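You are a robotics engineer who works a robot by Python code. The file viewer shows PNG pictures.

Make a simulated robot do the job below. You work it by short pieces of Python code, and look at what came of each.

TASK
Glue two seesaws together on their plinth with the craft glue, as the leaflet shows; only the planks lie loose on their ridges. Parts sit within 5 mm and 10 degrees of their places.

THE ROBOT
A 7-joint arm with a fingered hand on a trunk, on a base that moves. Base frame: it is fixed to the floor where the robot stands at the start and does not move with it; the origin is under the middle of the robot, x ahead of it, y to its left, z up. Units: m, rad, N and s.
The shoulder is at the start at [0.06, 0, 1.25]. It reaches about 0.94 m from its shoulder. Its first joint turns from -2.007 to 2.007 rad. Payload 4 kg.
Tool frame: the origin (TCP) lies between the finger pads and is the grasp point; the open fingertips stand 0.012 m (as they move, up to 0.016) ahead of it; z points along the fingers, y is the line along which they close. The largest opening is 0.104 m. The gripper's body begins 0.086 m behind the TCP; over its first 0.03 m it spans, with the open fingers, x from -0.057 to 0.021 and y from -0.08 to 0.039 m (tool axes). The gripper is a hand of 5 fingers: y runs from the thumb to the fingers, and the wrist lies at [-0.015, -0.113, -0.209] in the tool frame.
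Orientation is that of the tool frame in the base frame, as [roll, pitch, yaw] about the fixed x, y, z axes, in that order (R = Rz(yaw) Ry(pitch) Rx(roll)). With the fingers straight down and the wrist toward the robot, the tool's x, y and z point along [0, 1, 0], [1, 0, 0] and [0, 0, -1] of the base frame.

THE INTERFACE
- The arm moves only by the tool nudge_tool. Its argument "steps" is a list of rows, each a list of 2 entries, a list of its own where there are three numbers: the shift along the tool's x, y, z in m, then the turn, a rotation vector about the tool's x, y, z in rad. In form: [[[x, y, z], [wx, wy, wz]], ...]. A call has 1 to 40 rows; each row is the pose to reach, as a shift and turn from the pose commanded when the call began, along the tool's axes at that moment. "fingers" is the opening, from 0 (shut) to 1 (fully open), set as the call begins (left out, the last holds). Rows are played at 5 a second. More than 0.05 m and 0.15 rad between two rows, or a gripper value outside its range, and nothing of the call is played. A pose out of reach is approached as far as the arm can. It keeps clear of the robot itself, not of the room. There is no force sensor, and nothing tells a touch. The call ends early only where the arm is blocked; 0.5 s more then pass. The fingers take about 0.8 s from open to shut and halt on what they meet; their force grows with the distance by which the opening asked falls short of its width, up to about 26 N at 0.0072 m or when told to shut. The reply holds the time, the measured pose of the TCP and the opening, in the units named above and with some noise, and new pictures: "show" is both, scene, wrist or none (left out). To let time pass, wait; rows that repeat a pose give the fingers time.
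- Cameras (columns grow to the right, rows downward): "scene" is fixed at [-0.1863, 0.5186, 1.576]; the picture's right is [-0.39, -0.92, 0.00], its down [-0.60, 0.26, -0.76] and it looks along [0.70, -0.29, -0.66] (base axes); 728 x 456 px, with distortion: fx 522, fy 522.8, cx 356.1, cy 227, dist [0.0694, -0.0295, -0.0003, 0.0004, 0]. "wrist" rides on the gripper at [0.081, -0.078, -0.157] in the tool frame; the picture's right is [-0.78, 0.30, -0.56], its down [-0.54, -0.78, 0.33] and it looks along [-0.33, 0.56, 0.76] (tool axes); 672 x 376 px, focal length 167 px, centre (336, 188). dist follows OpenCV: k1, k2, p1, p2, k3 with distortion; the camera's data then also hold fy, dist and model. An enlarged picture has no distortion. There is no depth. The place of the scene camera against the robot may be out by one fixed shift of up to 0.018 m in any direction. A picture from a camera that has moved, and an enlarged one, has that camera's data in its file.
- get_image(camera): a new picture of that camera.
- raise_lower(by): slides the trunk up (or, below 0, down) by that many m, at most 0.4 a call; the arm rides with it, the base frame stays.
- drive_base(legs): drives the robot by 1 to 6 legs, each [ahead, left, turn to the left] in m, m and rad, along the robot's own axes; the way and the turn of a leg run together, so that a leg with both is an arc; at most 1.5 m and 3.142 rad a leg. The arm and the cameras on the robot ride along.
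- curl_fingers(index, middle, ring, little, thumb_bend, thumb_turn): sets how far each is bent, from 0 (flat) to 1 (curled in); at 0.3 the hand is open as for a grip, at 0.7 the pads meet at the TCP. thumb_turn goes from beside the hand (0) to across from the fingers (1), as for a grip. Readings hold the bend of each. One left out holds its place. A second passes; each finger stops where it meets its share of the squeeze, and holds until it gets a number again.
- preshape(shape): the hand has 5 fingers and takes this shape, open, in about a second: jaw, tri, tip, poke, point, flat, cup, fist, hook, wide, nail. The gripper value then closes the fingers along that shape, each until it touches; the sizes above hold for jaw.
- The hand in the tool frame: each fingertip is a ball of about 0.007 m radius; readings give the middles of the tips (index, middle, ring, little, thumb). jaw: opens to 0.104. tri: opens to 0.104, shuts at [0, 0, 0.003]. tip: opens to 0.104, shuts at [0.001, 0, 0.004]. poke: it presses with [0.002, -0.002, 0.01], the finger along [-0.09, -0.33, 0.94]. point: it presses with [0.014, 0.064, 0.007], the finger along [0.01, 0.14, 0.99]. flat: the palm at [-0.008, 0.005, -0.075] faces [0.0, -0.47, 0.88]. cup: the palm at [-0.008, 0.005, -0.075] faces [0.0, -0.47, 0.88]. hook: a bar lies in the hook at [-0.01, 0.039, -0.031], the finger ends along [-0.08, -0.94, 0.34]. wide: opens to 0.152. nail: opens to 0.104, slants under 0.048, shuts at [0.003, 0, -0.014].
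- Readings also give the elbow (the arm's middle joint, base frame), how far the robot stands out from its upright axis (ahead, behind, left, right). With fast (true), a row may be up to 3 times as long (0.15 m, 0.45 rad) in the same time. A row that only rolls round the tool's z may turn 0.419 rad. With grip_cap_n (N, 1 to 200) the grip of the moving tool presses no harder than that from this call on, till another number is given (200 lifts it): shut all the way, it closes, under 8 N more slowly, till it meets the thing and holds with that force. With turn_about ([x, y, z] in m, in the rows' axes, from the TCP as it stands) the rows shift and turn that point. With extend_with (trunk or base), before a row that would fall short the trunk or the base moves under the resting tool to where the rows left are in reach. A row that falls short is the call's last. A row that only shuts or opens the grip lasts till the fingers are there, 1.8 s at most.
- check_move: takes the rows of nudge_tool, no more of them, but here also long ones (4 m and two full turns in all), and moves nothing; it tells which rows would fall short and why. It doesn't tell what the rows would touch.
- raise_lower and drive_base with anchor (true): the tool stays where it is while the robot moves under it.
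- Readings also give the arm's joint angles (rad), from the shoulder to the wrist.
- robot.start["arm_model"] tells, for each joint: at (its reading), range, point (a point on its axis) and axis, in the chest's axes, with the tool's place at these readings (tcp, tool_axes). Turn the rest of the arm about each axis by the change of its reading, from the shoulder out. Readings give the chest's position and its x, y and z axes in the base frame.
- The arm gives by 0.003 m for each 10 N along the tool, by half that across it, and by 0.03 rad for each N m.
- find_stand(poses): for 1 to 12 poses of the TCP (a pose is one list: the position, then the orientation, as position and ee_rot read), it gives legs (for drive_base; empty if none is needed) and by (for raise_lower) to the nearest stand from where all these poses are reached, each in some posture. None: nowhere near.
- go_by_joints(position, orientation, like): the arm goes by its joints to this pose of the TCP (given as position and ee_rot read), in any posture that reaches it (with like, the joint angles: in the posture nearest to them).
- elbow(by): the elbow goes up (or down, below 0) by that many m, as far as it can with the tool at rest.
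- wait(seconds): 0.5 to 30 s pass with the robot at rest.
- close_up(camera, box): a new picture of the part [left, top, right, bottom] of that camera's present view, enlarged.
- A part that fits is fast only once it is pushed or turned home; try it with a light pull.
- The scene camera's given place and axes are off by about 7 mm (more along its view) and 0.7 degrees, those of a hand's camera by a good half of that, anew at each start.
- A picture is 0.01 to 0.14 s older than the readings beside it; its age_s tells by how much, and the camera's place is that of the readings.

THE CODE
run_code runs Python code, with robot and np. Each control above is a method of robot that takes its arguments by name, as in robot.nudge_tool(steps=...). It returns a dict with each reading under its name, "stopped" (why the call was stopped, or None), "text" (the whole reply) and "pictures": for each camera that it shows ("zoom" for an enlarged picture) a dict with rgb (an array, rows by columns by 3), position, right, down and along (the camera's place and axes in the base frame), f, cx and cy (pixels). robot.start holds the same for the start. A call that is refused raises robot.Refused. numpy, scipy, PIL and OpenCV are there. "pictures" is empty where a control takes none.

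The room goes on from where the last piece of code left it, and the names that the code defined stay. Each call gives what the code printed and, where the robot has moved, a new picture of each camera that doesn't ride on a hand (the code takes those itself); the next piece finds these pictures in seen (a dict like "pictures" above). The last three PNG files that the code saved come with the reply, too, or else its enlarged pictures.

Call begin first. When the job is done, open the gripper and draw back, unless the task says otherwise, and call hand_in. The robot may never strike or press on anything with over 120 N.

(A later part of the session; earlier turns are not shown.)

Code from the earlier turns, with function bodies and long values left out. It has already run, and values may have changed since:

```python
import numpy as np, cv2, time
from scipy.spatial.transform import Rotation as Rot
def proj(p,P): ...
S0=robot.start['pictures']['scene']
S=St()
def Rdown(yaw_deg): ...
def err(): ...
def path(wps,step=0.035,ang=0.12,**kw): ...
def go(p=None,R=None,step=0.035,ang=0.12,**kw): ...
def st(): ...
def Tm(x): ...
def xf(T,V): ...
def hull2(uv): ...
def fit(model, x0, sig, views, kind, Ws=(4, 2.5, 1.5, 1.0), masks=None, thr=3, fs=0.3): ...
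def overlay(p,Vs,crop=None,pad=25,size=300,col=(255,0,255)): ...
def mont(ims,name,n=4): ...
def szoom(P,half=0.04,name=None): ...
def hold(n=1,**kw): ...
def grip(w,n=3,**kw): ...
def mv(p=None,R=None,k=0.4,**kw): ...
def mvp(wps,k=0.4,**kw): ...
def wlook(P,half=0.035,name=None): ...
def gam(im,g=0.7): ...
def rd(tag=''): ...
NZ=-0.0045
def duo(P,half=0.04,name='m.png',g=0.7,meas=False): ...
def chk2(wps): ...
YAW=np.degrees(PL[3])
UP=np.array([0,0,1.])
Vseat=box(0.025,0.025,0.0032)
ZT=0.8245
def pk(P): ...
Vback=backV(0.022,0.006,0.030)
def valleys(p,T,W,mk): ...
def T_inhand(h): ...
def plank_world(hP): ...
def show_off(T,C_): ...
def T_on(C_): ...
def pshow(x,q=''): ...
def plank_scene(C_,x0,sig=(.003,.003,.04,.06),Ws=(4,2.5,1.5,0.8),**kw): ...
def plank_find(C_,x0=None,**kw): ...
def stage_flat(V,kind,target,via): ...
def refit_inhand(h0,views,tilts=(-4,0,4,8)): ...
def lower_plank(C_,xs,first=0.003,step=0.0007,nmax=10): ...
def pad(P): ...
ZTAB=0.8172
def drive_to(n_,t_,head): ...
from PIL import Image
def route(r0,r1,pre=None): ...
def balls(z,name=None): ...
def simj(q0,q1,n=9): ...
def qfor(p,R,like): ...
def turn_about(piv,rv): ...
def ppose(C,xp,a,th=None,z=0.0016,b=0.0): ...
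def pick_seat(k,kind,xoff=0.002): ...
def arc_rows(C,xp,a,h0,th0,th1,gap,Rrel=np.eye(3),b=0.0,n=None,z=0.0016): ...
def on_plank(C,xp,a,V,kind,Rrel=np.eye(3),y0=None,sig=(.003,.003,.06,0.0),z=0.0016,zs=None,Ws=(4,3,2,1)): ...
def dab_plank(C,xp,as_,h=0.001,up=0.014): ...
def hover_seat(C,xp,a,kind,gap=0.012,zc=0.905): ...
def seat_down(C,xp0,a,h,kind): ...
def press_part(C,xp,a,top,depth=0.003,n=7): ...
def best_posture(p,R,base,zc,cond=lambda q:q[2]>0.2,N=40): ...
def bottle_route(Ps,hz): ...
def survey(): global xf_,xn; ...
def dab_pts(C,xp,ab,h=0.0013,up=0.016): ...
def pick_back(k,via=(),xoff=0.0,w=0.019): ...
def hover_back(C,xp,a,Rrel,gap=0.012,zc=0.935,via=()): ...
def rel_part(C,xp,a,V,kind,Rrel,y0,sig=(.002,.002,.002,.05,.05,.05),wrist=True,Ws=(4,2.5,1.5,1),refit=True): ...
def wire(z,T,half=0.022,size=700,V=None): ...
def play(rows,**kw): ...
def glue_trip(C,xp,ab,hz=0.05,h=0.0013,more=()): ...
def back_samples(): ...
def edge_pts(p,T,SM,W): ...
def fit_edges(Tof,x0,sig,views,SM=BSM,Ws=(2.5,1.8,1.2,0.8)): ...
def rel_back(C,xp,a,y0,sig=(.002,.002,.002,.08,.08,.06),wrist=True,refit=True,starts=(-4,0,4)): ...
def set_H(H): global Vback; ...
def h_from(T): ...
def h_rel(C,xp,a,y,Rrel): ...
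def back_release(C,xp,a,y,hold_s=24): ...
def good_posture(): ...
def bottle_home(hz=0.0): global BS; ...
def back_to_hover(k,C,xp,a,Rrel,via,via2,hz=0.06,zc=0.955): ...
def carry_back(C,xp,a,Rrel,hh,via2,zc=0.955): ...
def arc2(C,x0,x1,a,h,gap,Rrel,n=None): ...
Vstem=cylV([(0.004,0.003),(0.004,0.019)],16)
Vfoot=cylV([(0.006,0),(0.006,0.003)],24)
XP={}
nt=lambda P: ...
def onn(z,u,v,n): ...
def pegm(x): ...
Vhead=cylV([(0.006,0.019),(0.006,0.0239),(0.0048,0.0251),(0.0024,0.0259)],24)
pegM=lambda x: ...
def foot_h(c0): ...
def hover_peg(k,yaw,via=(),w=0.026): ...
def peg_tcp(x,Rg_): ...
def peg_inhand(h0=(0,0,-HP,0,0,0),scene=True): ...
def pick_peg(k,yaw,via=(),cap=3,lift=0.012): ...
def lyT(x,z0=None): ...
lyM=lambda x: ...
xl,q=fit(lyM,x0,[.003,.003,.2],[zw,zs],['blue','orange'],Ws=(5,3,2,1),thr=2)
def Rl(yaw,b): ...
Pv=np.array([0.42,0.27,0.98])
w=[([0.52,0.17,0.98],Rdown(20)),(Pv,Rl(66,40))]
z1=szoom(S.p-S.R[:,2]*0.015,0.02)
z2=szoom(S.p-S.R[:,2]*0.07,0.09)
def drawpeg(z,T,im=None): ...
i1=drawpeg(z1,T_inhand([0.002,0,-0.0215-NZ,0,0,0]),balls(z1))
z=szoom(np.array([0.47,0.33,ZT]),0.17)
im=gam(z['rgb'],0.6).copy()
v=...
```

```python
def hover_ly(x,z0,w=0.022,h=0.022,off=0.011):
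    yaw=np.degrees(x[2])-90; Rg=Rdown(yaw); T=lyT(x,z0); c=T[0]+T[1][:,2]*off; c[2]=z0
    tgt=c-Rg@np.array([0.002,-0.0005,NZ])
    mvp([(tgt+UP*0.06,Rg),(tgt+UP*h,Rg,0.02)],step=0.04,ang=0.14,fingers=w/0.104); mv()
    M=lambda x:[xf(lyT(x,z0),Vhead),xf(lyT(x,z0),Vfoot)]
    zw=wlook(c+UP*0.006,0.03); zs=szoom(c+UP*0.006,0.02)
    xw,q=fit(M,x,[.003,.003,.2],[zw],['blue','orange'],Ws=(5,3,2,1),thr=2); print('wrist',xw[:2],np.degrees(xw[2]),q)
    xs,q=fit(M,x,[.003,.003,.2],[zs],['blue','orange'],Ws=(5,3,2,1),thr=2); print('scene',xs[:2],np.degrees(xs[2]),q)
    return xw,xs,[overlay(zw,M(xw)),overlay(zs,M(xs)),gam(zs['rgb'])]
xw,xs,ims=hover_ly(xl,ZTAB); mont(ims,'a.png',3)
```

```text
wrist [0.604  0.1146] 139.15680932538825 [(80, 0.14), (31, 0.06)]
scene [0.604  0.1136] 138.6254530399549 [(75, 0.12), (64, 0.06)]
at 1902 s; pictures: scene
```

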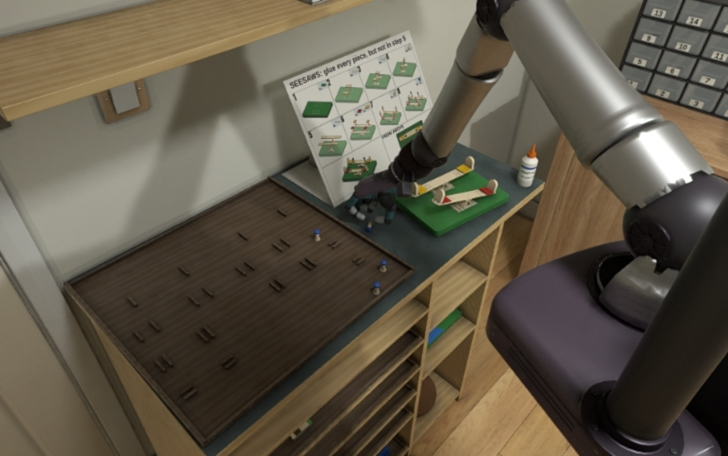

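```python
xl=(xw+xs)/2
def down_ly(x,z0,off=0.011,press=0.0005):
    yaw=np.degrees(x[2])-90; Rg=Rdown(yaw); T=lyT(x,z0); c=T[0]+T[1][:,2]*off; c[2]=z0
    tgt=c-Rg@np.array([0.002,-0.0005,NZ])
    path([(tgt+[0,0,0.003],Rg,0.008),(tgt-[0,0,press],Rg,0.003)]); hold(1); rd('down'); return c
c=down_ly(xl,ZTAB)
zw,zs=duo(c+UP*0.006,0.025,'d1.png')
```

```text
down t 1903.4 cmdz 0.8122 err [1.  0.4 1. ] [ 0.2 -0.1  0.2] w 0.0222 idx [  3.3  17.9 -14.3] th [  1.4 -19.6 -14.6]
at 1903 s; pictures: scene, d1.png
```

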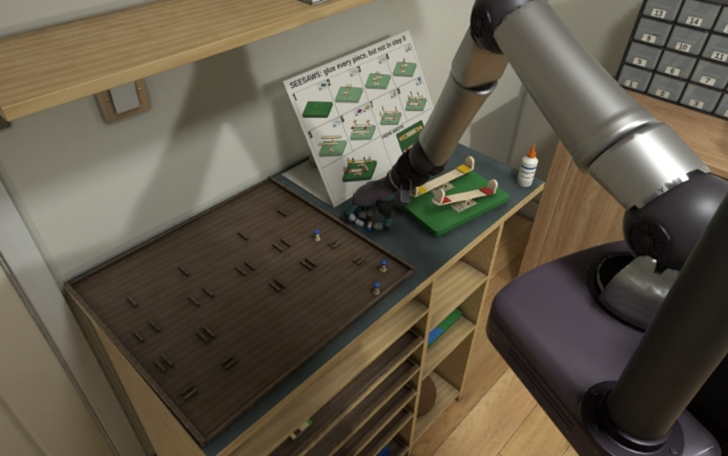

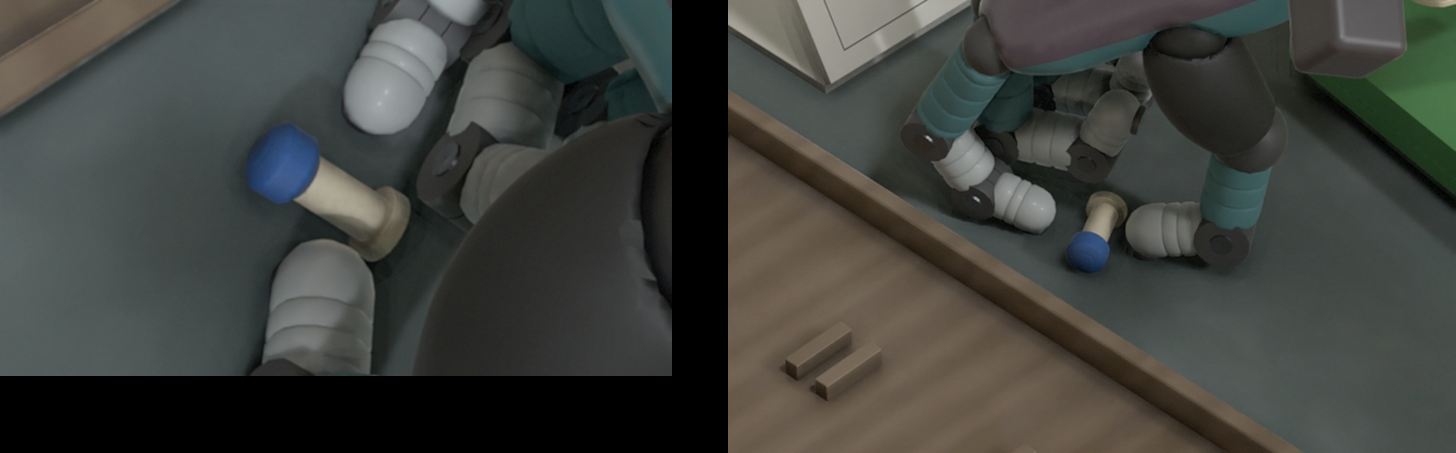

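```python
hold(3,fingers=0.0,grip_cap_n=5); rd('shut')
zw,zs=duo(c+UP*0.006,0.025,'d1.png')
go(S.p+UP*0.016,step=0.008); hold(1); rd('up')
zw,zs=duo(c+UP*0.022,0.025,'d2.png')
```

```text
shut t 1904.7 cmdz 0.8122 err [0.9 1.  1.5] [ 0.2 -0.1  0.2] w 0.0086 idx [  4.1   5.6 -11.9] th [  2.3 -17.2 -15. ]
up t 1906.2 cmdz 0.8282 err [ 0.4  1.4 -0.7] [ 0.1 -0.1  0.2] w 0.0028 idx [  4.5   6.7 -14.4] th [  3.1 -12.6 -15.1]
at 1906 s; pictures: scene, d1.png, d2.png
```

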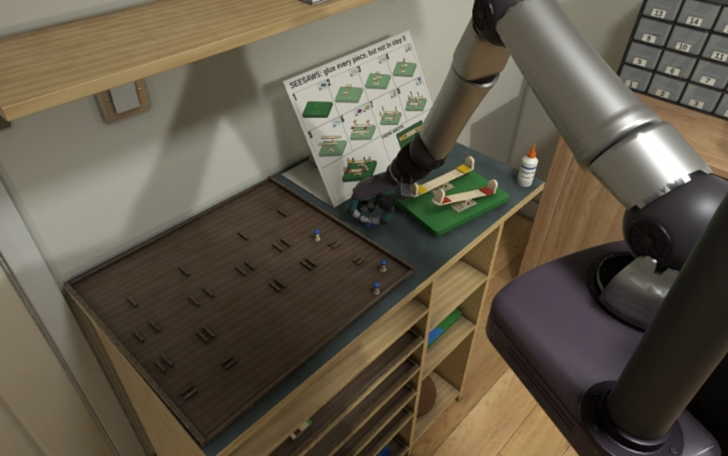

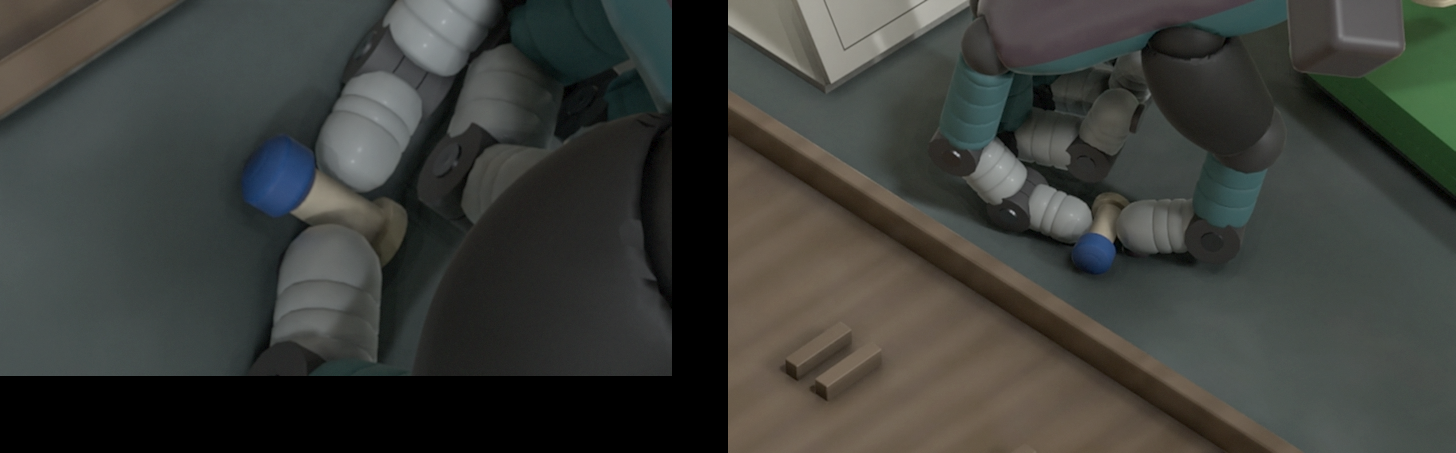

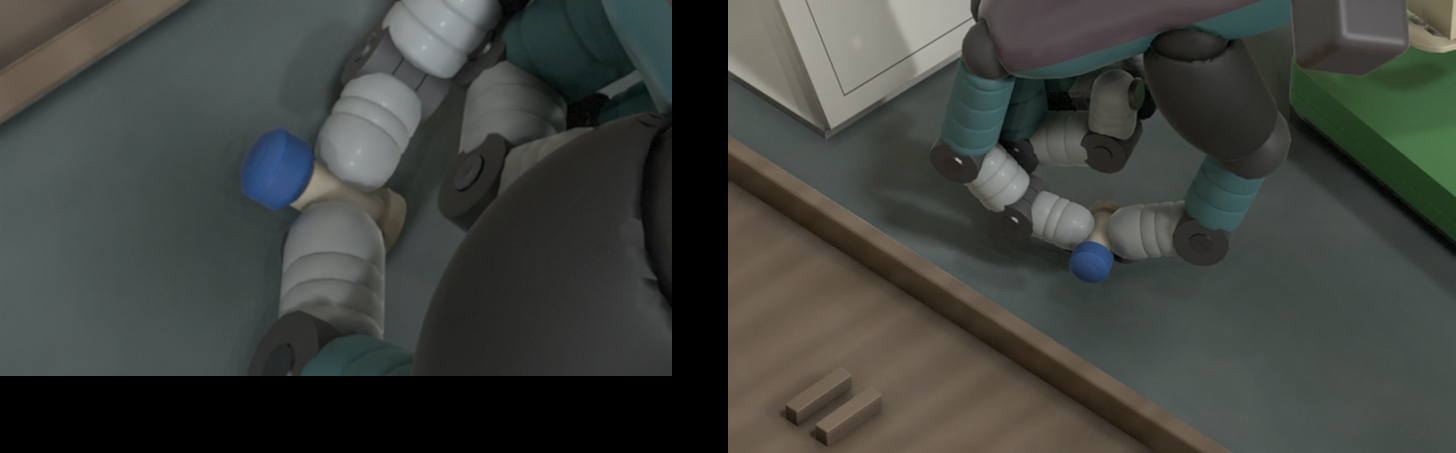

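```python
go(S.p+UP*0.03,step=0.012); hold(3); rd('up')
zw,zs=duo(S.p+UP*0.01,0.025,'d2.png')
for PL in ([0.44,0.36],[0.46,0.32]):
  for yw in (10,25,40,55):
    P=np.array([*PL,ZT+0.006])
    t=chk2([([0.55,0.2,0.9],Rdown(40)),(P+UP*0.05,Rdown(yw)),(P+UP*0.05,Rl(yw,-42)),(P,Rl(yw,-42)),(P+UP*0.05,Rl(yw,-42)),(P+UP*0.05,Rl(yw,48)),(P+UP*0.015,Rl(yw,48))])
    print(PL,yw,t[:160])
```

```text
up t 1908.0 cmdz 0.8582 err [ 1.8 -0.  -1.1] [ 0.3 -0.   0.1] w 0.0028 idx [  4.5   6.7 -14.4] th [  3.1 -12.6 -15.1]
[0.44, 0.36] 10 every row is in reach
[0.44, 0.36] 25 every row is in reach
[0.44, 0.36] 40 every row is in reach
[0.44, 0.36] 55 every row is in reach
[0.46, 0.32] 10 every row is in reach
[0.46, 0.32] 25 every row is in reach
[0.46, 0.32] 40 every row is in reach
[0.46, 0.32] 55 every row is in reach
at 1908 s; pictures: scene, d2.png
```

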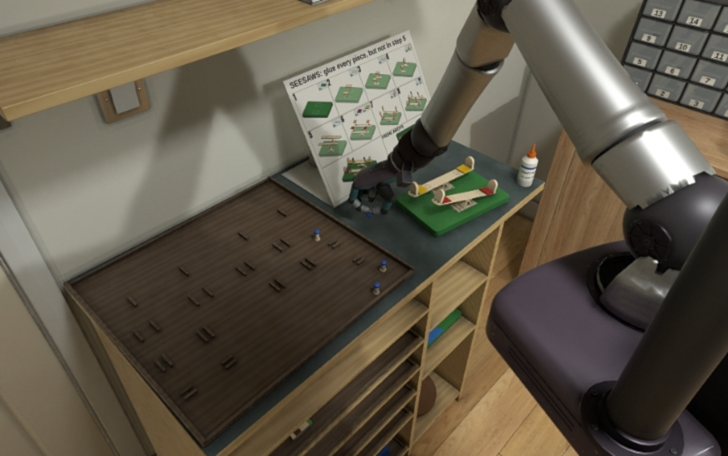

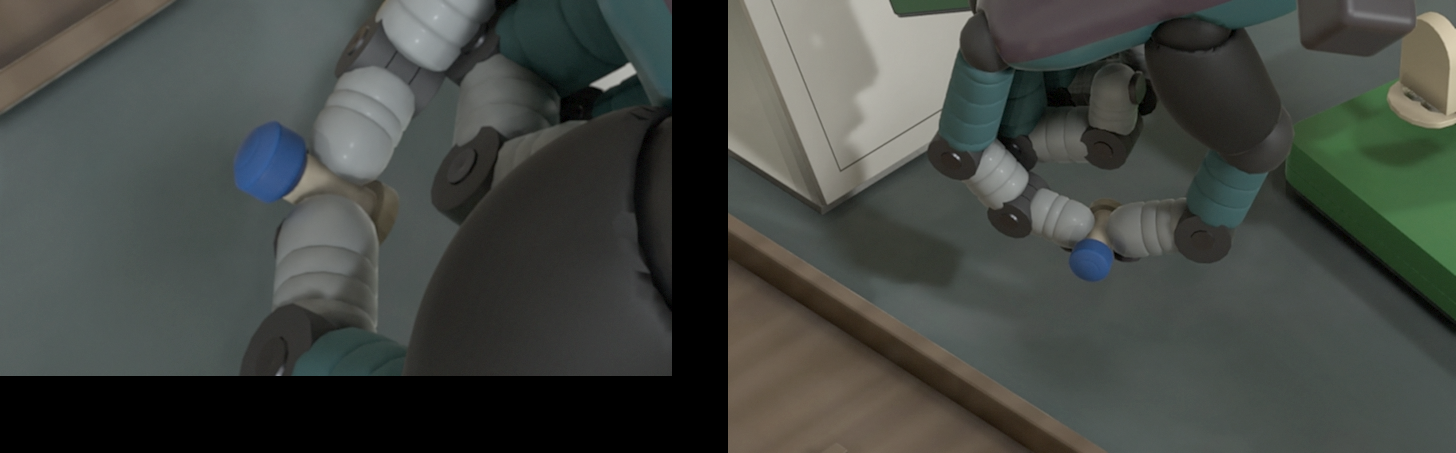

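```python
Rg=Rdown(40); cL=np.array([0.45,0.33,ZT]); tgt=cL-Rg@np.array([0.003,-0.002,NZ])
mvp([([S.p[0],S.p[1],0.88],S.R),([tgt[0],tgt[1],0.88],Rg,0.035),(tgt+UP*0.008,Rg,0.02)]); mv()
go(tgt+UP*0.001,Rg,step=0.004); hold(1); rd('down')
grip(0.012,3); grip(0.024,3); rd('open')
mv(S.p+UP*0.022,step=0.01)
xl=np.array([*(cL+Rg[:,0]*0.002)[:2],np.radians(130)])
xw,xs,ims=hover_ly(xl,ZT); mont(ims,'e.png',3)
```

```text
down t 1912.2 cmdz 0.8210 err [0.5 1.8 0.6] [ 0.2 -0.  -0.1] w 0.0015 idx [  3.5   5.1 -14.2] th [  2.  -13.2 -15.1]
open t 1914.9 cmdz 0.8210 err [ 1.4  0.6 -1. ] [ 0.2 -0.  -0.1] w 0.0239 idx [  1.4  18.6 -12.2] th [  2.6 -19.9 -14.7]
wrist [0.4494 0.3334] 136.53608098923658 [(80, 0.14), (38, 0.06)]
scene [0.4491 0.3345] 136.5091311108657 [(80, 0.06), (64, 0.08)]
at 1917 s; pictures: scene
```

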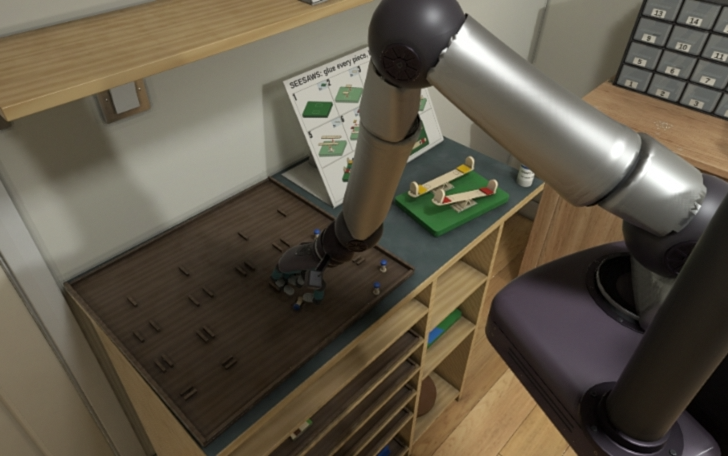

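```python
xl=(xw+xs)/2
NAIL=np.array([0.002,-0.0005,-0.0055])
T=lyT(xl,ZT); hc=T[0]+T[1][:,2]*0.0215; yw=np.degrees(xl[2])-90; Rg=Rl(yw,-42); tgt=hc-Rg@NAIL
w=[(S.p+UP*0.025,S.R),(tgt+UP*0.04,Rg),(tgt+UP*0.018,Rg,0.012)]
print(chk2(w+[(tgt,Rg)])[:200])
mvp(w,step=0.035,ang=0.13,fingers=0.022/0.104); mv(); st()
M=lambda x:[xf(lyT(x,ZT),Vhead),xf(lyT(x,ZT),Vfoot)]
zw,zs=duo(hc,0.025,'d1.png')
xw,q=fit(M,xl,[.003,.003,.2],[zw],['blue','orange'],Ws=(5,3,2,1),thr=2); print('wrist',xw[:2],np.degrees(xw[2]),q)
mont([overlay(zw,M(xw))],'e.png')
```

```text
every row is in reach
t 1920.0 p [0.4487, 0.3365, 0.8476] w 0.0225 err mm [0.5 0.  0.7] deg [-0.07  0.03 -0.04] 
  q [-1.747, 1.538, -0.908, 1.745, 0.309, -0.091, 0.307] elbow [0.0004, 0.3467, 1.2265] trunk [-0.795, 0.195] base [-0.0009, 0.0044, -0.003]
wrist [0.4545 0.3318] 134.66409767668645 [(76, 0.15), (46, 0.38)]
at 1920 s; pictures: scene, d1.png, e.png
```

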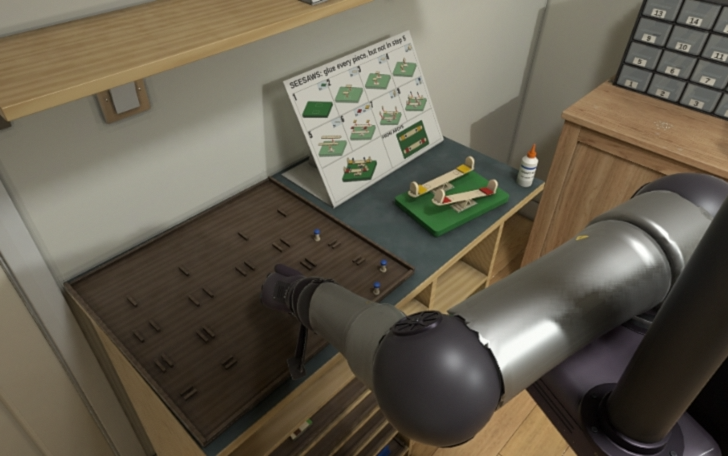

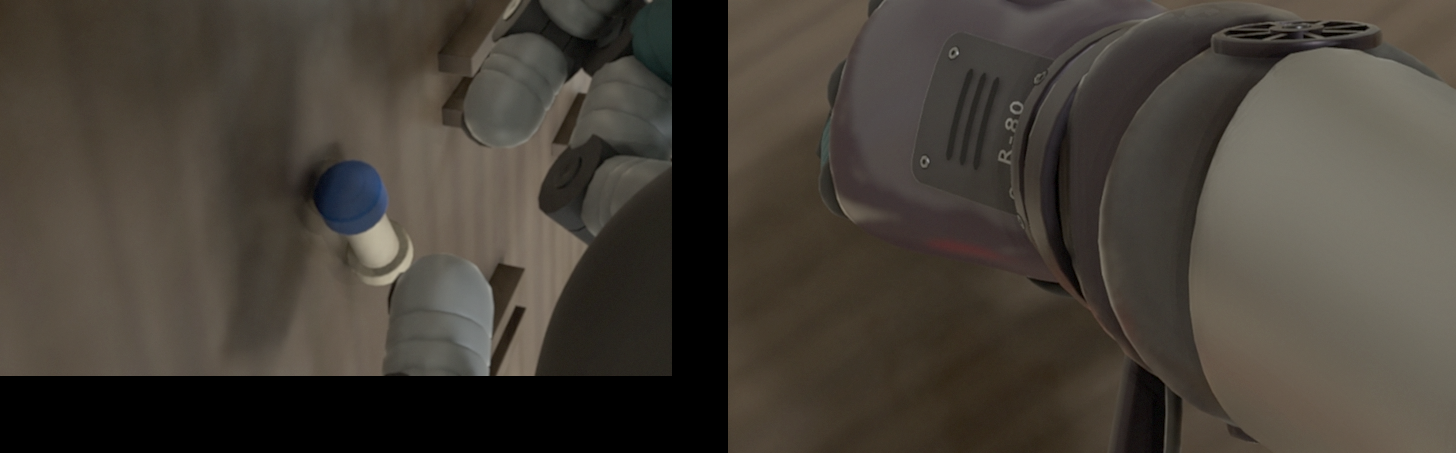

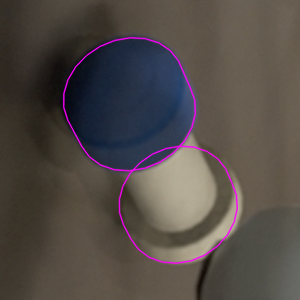

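```python
M3=lambda y:[xf(lyT([xl[0]+y[0],xl[1]+y[1],xl[2]+y[3]],ZT+y[2]),V) for V in (Vhead,Vfoot)]
def ly_rel(y0=(0,0,0.002,0)):
    zw=wlook(hc,0.025); y,q=fit(M3,y0,[.001,.001,.002,.05],[zw],['blue','orange'],Ws=(4,3,2,1),thr=2)
    hcm=hc+y[:3]; print('offset',(y[:3]*1000).round(1),q,'head in tool',((S.R.T@(hcm-S.p))*1000).round(1))
    return y,overlay(zw,M3(y),size=376),balls(zw)
y,i1,i2=ly_rel()
mv(tgt+UP*0.007,Rg,step=0.006); rd()
y,i3,i4=ly_rel(y)
mont([i1,i2,i3,i4],'e.png',2)
```

```text
offset [ 0.1 -0.3  2.3] [(73, 0.05), (36, 0.15)] head in tool [13.7 -1.2  6.6]
 t 1921.1 cmdz 0.8349 err [-0.4 -0.4  0.2] [ 0.1 -0.1  0.1] w 0.0225 idx [  2.   18.  -14.3] th [  3.7 -19.  -15.1]
offset [-0.  -0.7  1.8] [(78, 0.04), (16, 0.52)] head in tool [ 5.2 -0.6 -1.2]
at 1921 s; pictures: scene, e.png
```

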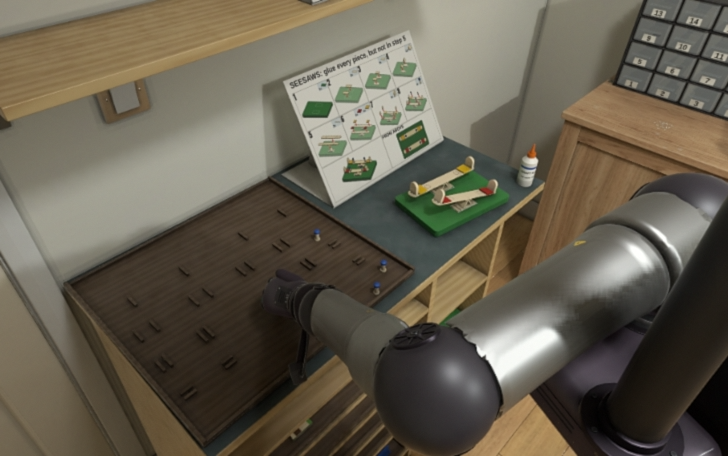

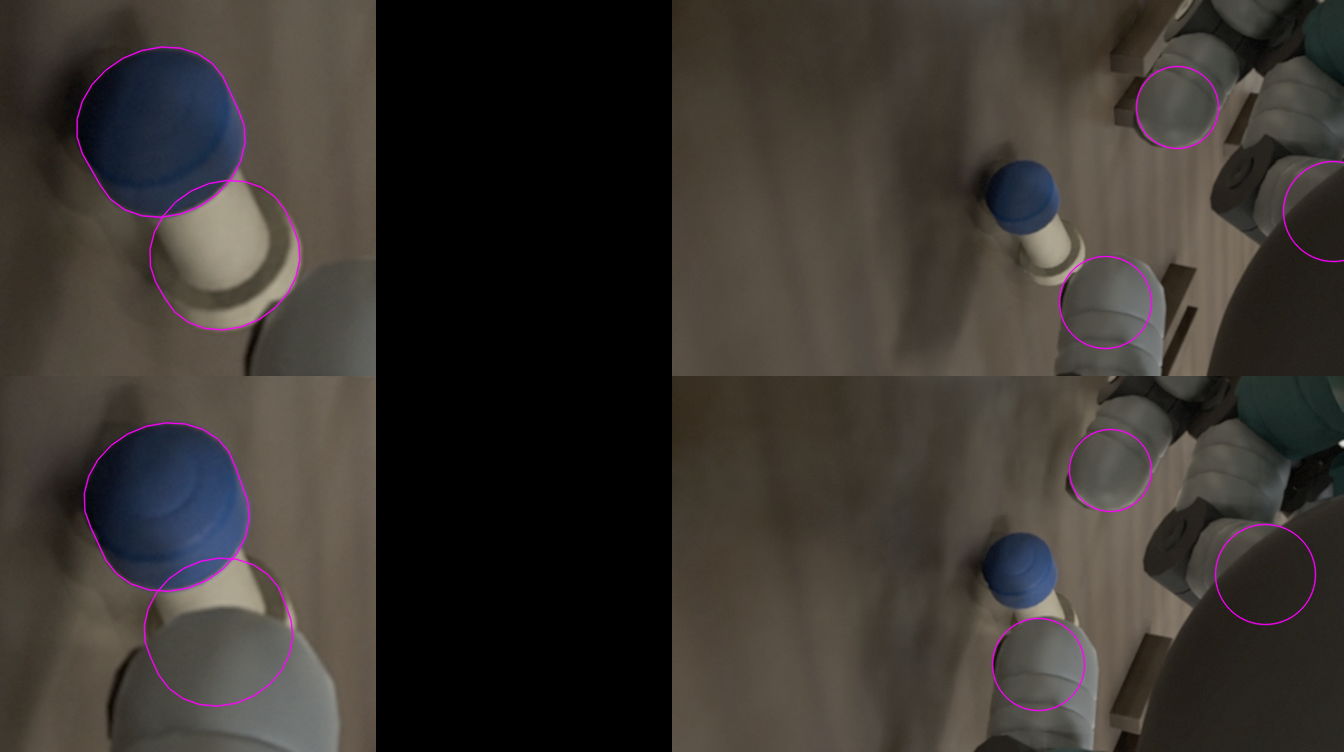

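```python
mv(tgt+UP*0.0015+[0,-0.0004,0],Rg,step=0.004); rd()
y,i1,i2=ly_rel(y)
hold(3,fingers=0.0,grip_cap_n=3); hold(1); rd('shut')
zw=wlook(hc,0.025); i3=balls(zw)
go(S.p+UP*0.008,step=0.004); hold(2); rd('up')
zw=wlook(hc+UP*0.008,0.025); i4=balls(zw)
mont([i2,i3,i4],'e.png',2)
```

```text
t 1922.2 cmdz 0.8284 err [-0.6 -0.4 -1.3] [ 0.1 -0.   0.1] w 0.0225 idx [  2.   18.  -14.3] th [  3.7 -19.  -15.1]
offset [ 0.1 -0.8  1.9] [(80, 0.04), (25, 0.19)] head in tool [ 0.8 -0.3 -6.2]
shut t 1924.6 cmdz 0.8284 err [-1.  -0.8 -0.9] [ 0.1 -0.   0.1] w 0.0044 idx [  3.9   8.3 -13.1] th [  2.2 -14.1 -14.9]
up t 1926.1 cmdz 0.8364 err [-1.1  0.6 -0.9] [ 0.1 -0.   0.1] w 0.0043 idx [  3.9   8.3 -13.1] th [  1.5 -13.6 -13.9]
at 1926 s; pictures: scene, e.png
```

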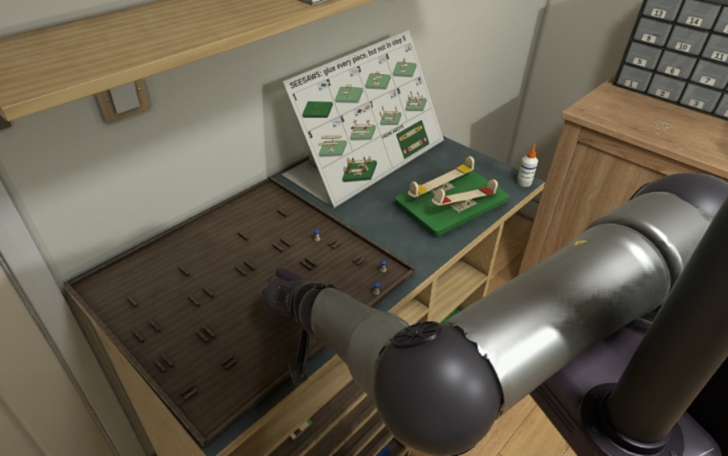

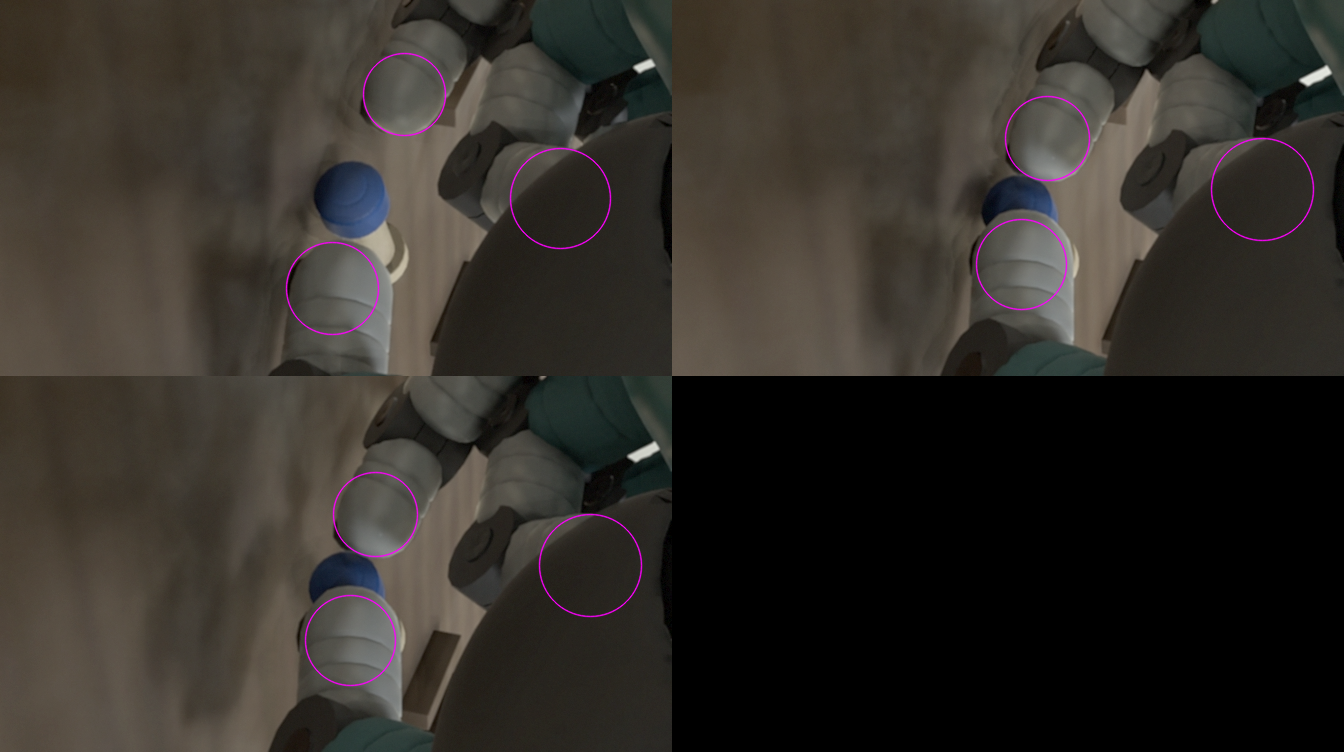

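```python
hc2=np.array([hc[0],hc[1],ZT+0.04])
w=[(hc2-Rg@NAIL,Rg,0.01)]+[(hc2-Rl(yw,b)@NAIL,Rl(yw,b)) for b in (-20,0,24,48)]
print(chk2(w)[:200])
mvp(w,step=0.03,ang=0.1); mv(); st(); rd()
zw,zs=duo(hc2-UP*0.01,0.03,'d1.png')
```

```text
every row is in reach
t 1931.9 p [0.4421, 0.3428, 0.8587] w 0.0043 err mm [ 0.2  0.4 -0.3] deg [-0.02 -0.03 -0.09] 
  q [-0.051, 1.307, 0.358, 1.557, -1.772, -0.67, 1.48] elbow [0.3956, 0.0188, 1.3023] trunk [-0.795, 0.195] base [-0.0009, 0.0044, -0.003]
 t 1931.9 cmdz 0.8590 err [ 0.2  0.4 -0.3] [-0.  -0.  -0.1] w 0.0043 idx [  3.9   8.3 -13.1] th [  2.6 -12.8 -14.8]
at 1932 s; pictures: scene, d1.png
```

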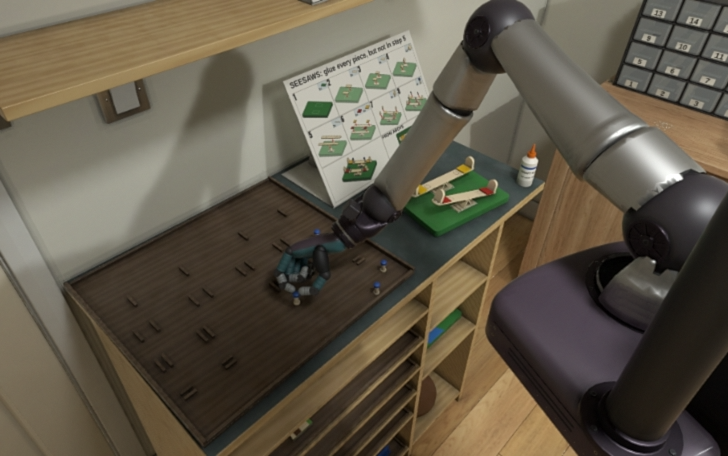

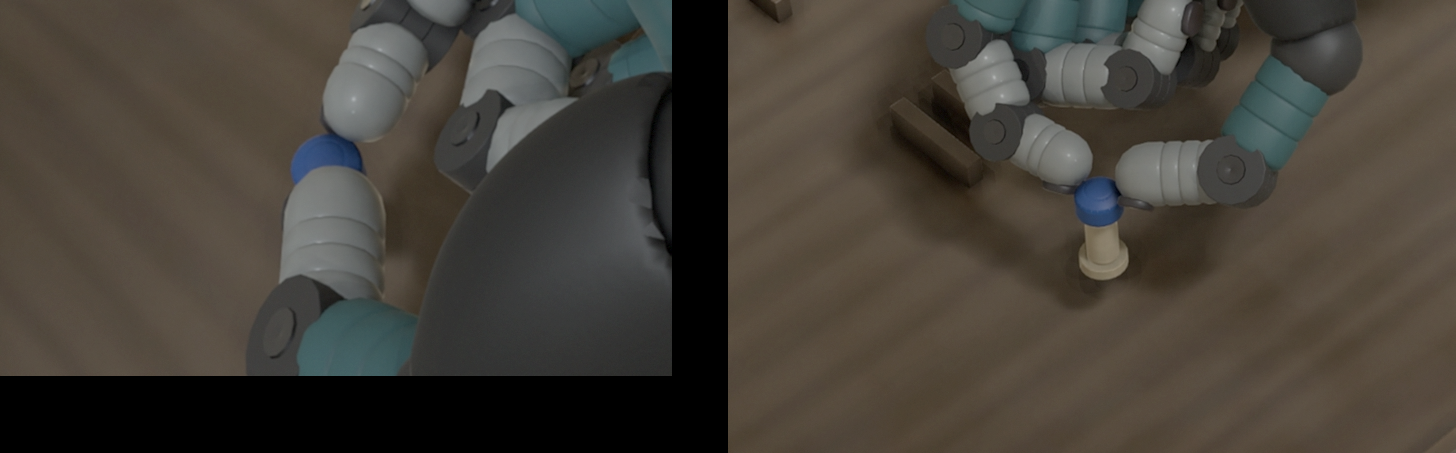

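```python
x0=[*(hc2-UP*0.0215-Rg[:,1]*0.002),0,0,0]
pegM3=lambda x:[xf(Tm(x),Vhead),xf(Tm(x),Vfoot)]
xx,q=fit(pegM3,x0,[.003,.003,.002,.15,.15,0],[zs,zw],['blue','orange'],Ws=(6,4,3,2,1),thr=2); print(xx[:3],(xx[2]-ZT)*1000,np.degrees(xx[3:5]),q)
ax=Tm(xx)[1][:,2]; print('axis in pinch frame',np.degrees(np.arcsin(Rdown(yw).T@ax))[:2])
mont([overlay(zs,pegM3(xx),size=450),overlay(zw,pegM3(xx),size=450)],'e.png')
```

```text
[0.4427 0.3393 0.8424] 17.926779109311617 [ 1.698  -0.0695] [(73, 0.12), (63, 0.04), (49, 0.39)]
axis in pinch frame [-1.1179 -1.2799]
at 1932 s; pictures: e.png
```

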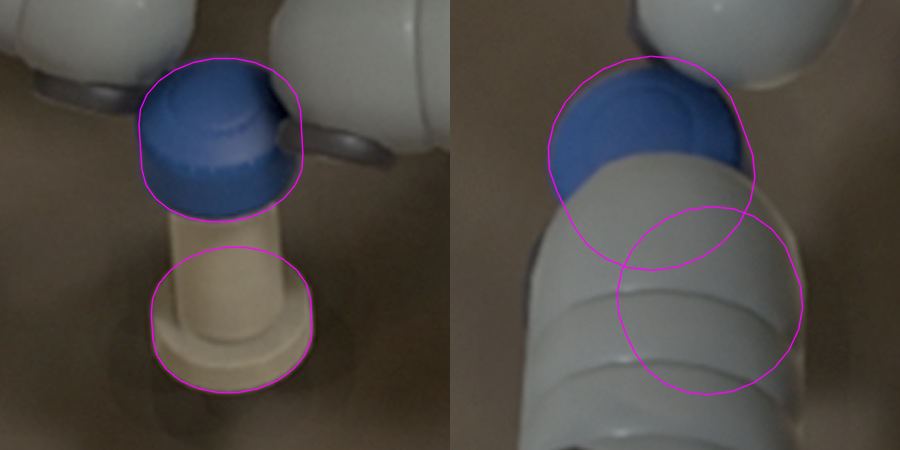

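```python
z0=S.p[2]; ims=[]; xb=xx.copy()
for dz in (0.012,0.016,0.018,0.0195):
    go([S.p[0],S.p[1],z0-dz],step=0.005); hold(1); rd(dz)
    zs=szoom(xb[:3]-UP*0.005,0.018)
    xi=xb.copy(); xi[2]=max(ZT,xb[2]-dz); xi[:2]+=err()[0][:2]*0
    xx,q=fit(pegM3,xi,[.001,.001,.002,.1,.1,0],[zs],['blue','orange'],Ws=(4,3,2,1),thr=2); print('   foot',xx[:2],round((xx[2]-ZT)*1000,1),np.degrees(xx[3:5]).round(1),q)
    ims.append(gam(zs['rgb']))
mont(ims,'e.png',2)
```

```text
0.012 t 1933.3 cmdz 0.8470 err [ 0.5 -0.  -0.3] [-0.  -0.  -0.1] w 0.0043 idx [  3.9   8.3 -13.1] th [  2.6 -12.8 -14.8]
   foot [0.4426 0.3389] 5.4 [1.3 0.2] [(74, 0.1), (65, 0.06)]
0.016 t 1934.4 cmdz 0.8430 err [ 0.8 -0.8 -0.1] [ 0.1 -0.  -0.2] w 0.0043 idx [  3.9   8.3 -13.1] th [  2.6 -12.8 -14.8]
   foot [0.4432 0.3389] 3.1 [-0.6 -5.8] [(75, 0.23), (60, 0.17)]
0.018 t 1935.4 cmdz 0.8410 err [ 1.6 -1.3  0. ] [ 0.1 -0.  -0.2] w 0.0046 idx [  3.9   8.3 -13.1] th [  3.9 -12.7 -15. ]
   foot [0.4437 0.3386] 2.7 [-1.3 -6.1] [(74, 0.21), (65, 0.22)]
0.0195 t 1936.3 cmdz 0.8395 err [1.2 0.1 0.1] [ 0.1 -0.  -0.2] w 0.0047 idx [  3.9   8.3 -13.1] th [  3.9 -12.7 -15. ]
   foot [0.4437 0.3392] 2.5 [-1.6 -5.7] [(72, 0.21), (62, 0.26)]
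at 1936 s; pictures: scene, e.png
```

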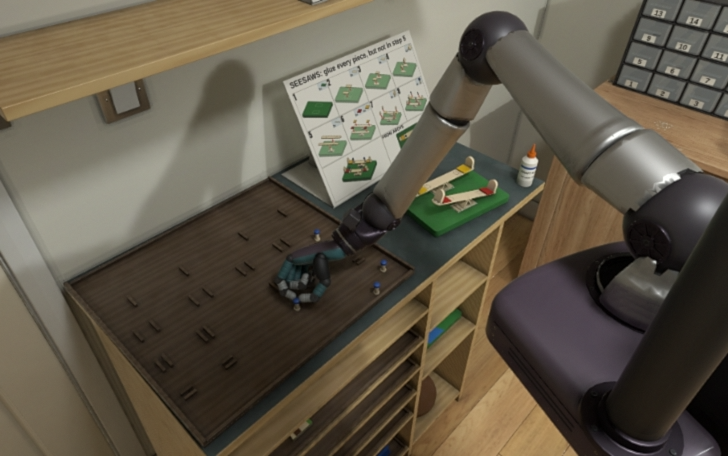

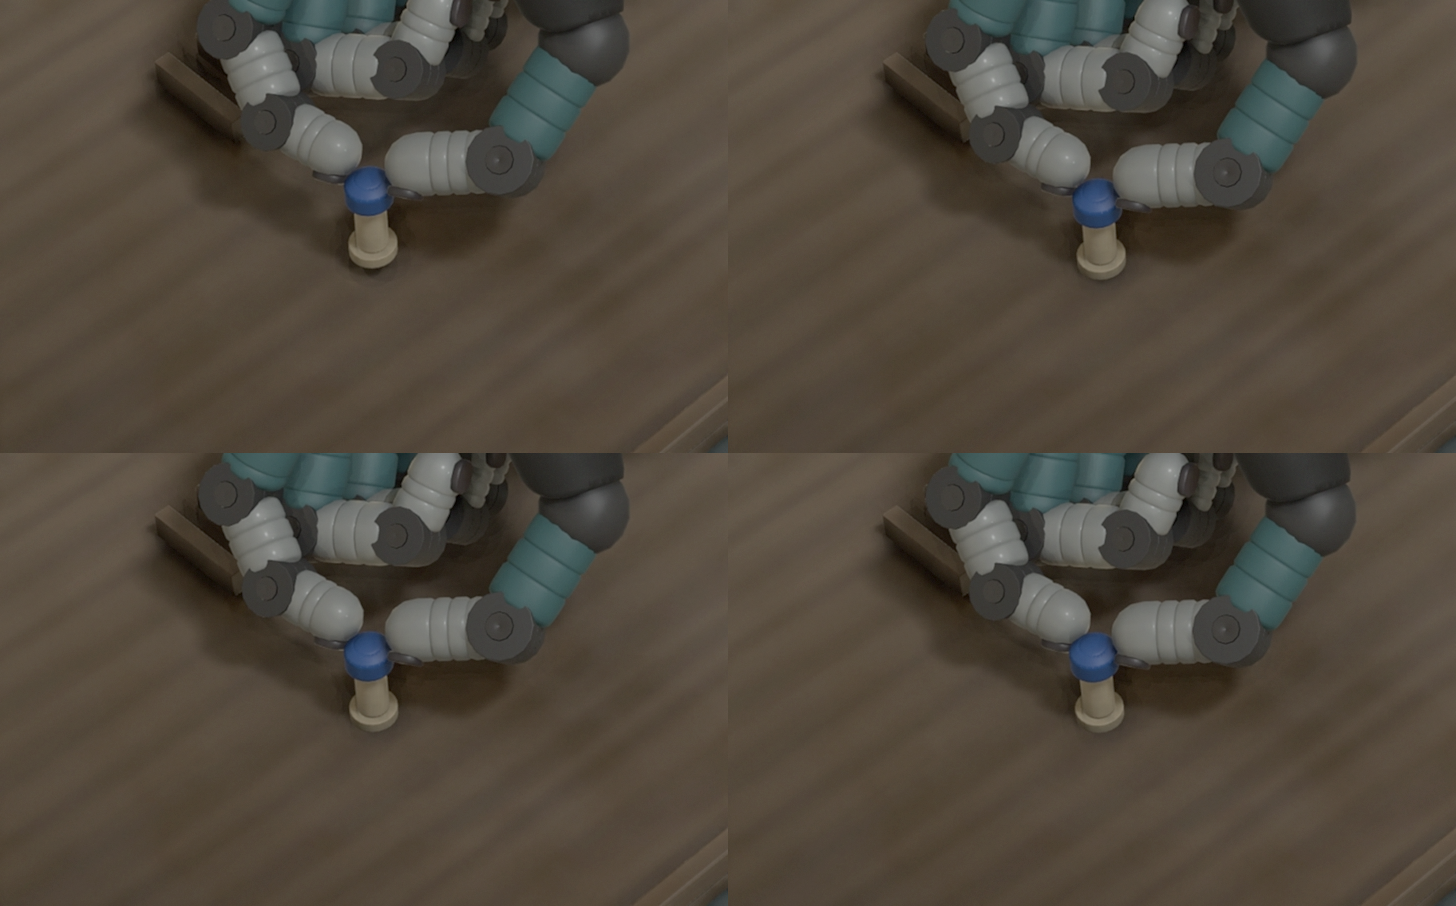

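```python
go(S.p+UP*0.0015); grip(0.012,3); grip(0.022,3); rd('open')
zs=szoom(xx[:3]+UP*0.01,0.018); i1=gam(zs['rgb'])
mv(S.p+UP*0.03-S.R[:,2]*0.01,step=0.01)
zs=szoom(xx[:3]+UP*0.01,0.018); zw=wlook(xx[:3]+UP*0.013,0.03)
xx,q=fit(pegM,[*xx[:3],0,0,0],[.003,.003,.002,0,0,0],[zs,zw],['blue','orange'],Ws=(5,3,2,1),thr=2); print('   foot',xx[:2],round((xx[2]-ZT)*1000,1),q)
mont([i1,gam(zs['rgb']),overlay(zs,pegM(xx),size=400),overlay(zw,pegM(xx),size=400)],'e.png',2)
```

```text
open t 1939.3 cmdz 0.8410 err [ 0.7 -0.   0. ] [ 0.1 -0.  -0.2] w 0.022 idx [  2.7  18.1 -13.9] th [  2.8 -18.7 -15.6]
   foot [0.4416 0.3395] 1.0 [(80, 0.07), (37, 0.11)]
at 1941 s; pictures: scene, e.png
```

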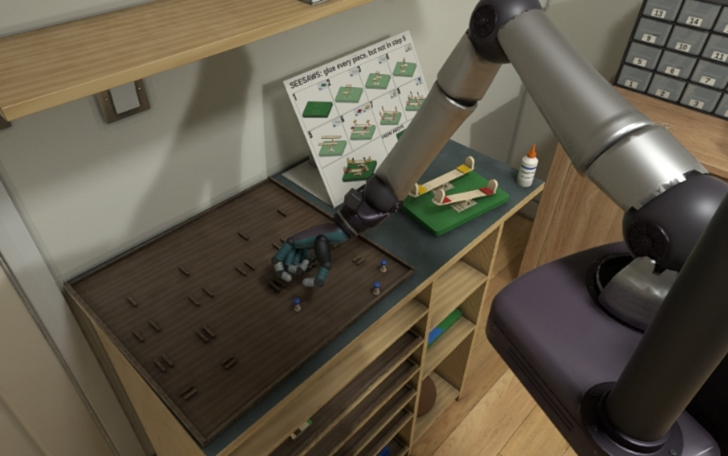

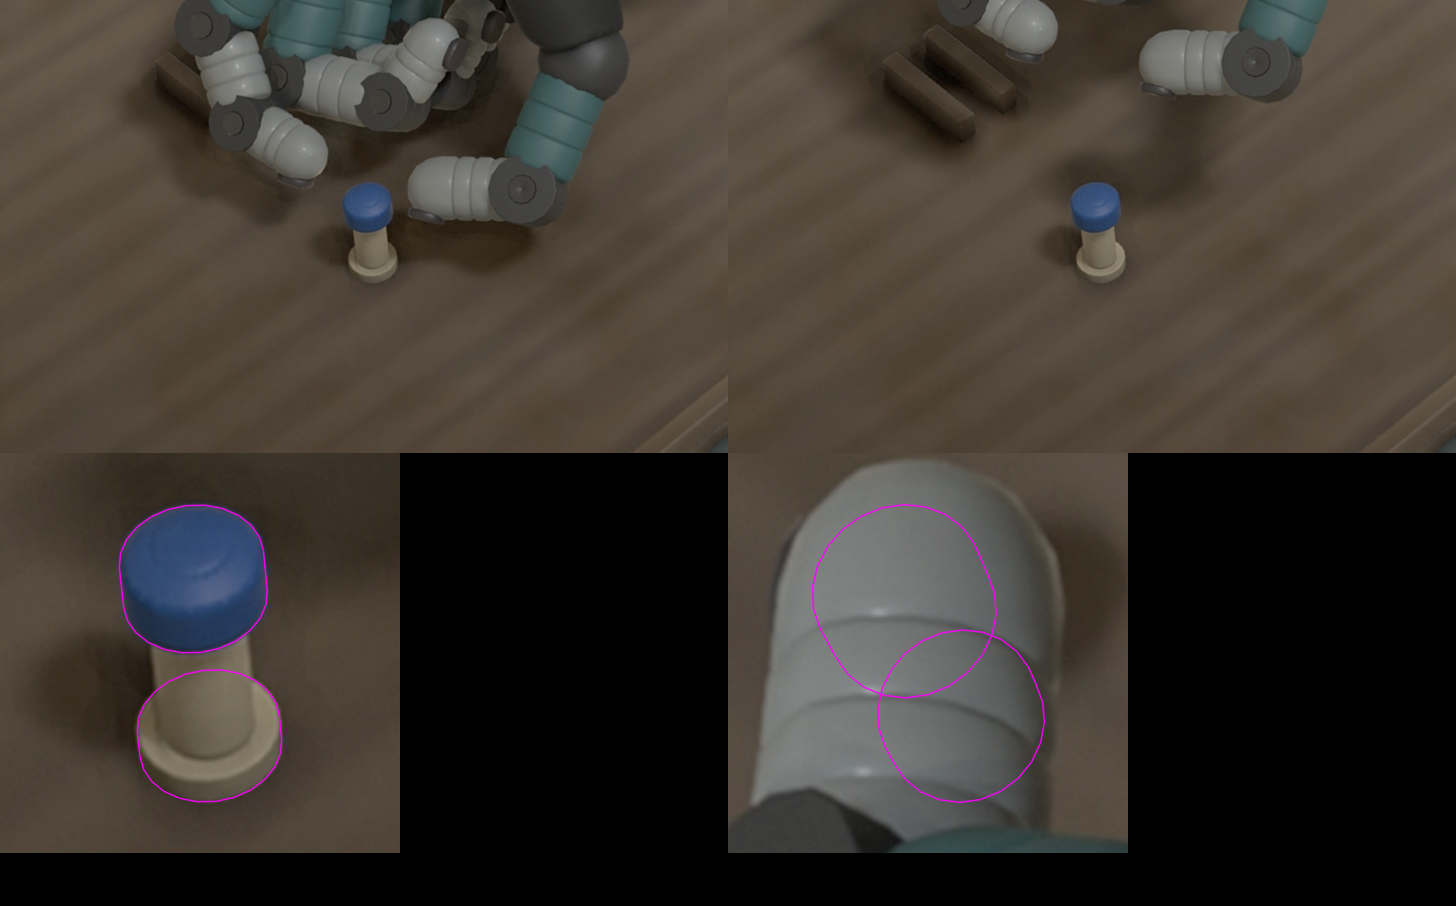

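```python
XP['p1']=np.array([0.4416,0.3395,ZT+0.001,0,0,0])
HP=0.0218
def peg_tcp(x,Rg_): return np.array(x[:3])+UP*HP-Rg_@np.array([0.0025,-0.0012,-0.0055])
def hover_peg(k,yaw,via=(),w=0.024,zfree=False,lean=0):
    Rg_=Rl(yaw,lean); x=XP[k]; tgt=peg_tcp(x,Rg_)
    mvp(list(via)+[(tgt+UP*0.055,Rg_),(tgt+UP*0.016,Rg_,0.025)],step=0.048,ang=0.145,fingers=w/0.104); mv()
    zw=wlook(x[:3]+UP*0.013,0.03)
    xx,q=fit(pegM,x,[.004,.004,0,0,0,0],[zw],['blue','orange'],Ws=(5,3,2,1),thr=2); print(k,'wrist',xx[:3],((xx-x)[:2]*1000).round(1),q)
    ims=[overlay(zw,pegM(xx))]
    if zfree:
        zs=szoom(x[:3]+UP*0.013,0.02)
        xs,q=fit(pegM,x,[.004,.004,0,0,0,0],[zs],['blue','orange'],Ws=(5,3,2,1),thr=2); print(k,'scene',xs[:3],q)
        xb,q=fit(pegM,(xs+xx)/2,[.004,.004,.003,0,0,0],[zw,zs],['blue','orange'],Ws=(3,2,1),thr=2); print(k,'both',xb[:3],q)
        ims+=[overlay(zs,pegM(xs)),balls(zs)]
    return xx,ims
xx,ims=hover_peg('p1',YAW+10,via=[(S.p+UP*0.02,S.R)],zfree=True); st(); mont(ims,'e.png',2)
```

```text
p1 wrist [0.442  0.3377 0.8255] [ 0.4 -1.8] [(80, 0.03), (38, 0.05)]
p1 scene [0.4417 0.3395 0.8255] [(60, 0.06), (35, 0.07)]
p1 both [0.4416 0.338  0.8264] [(80, 0.04), (40, 0.08), (22, 0.32), (14, 0.78)]
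t 1943.3 p [0.4416, 0.3374, 0.856] w 0.0239 err mm [-0.7 -0.  -0.6] deg [-0.02  0.04 -0.04] 
  q [-1.15, 1.072, -0.433, 1.845, 0.016, -0.265, 0.653] elbow [0.1873, 0.282, 1.3796] trunk [-0.795, 0.195] base [-0.001, 0.0044, -0.003]
at 1943 s; pictures: scene, e.png
```

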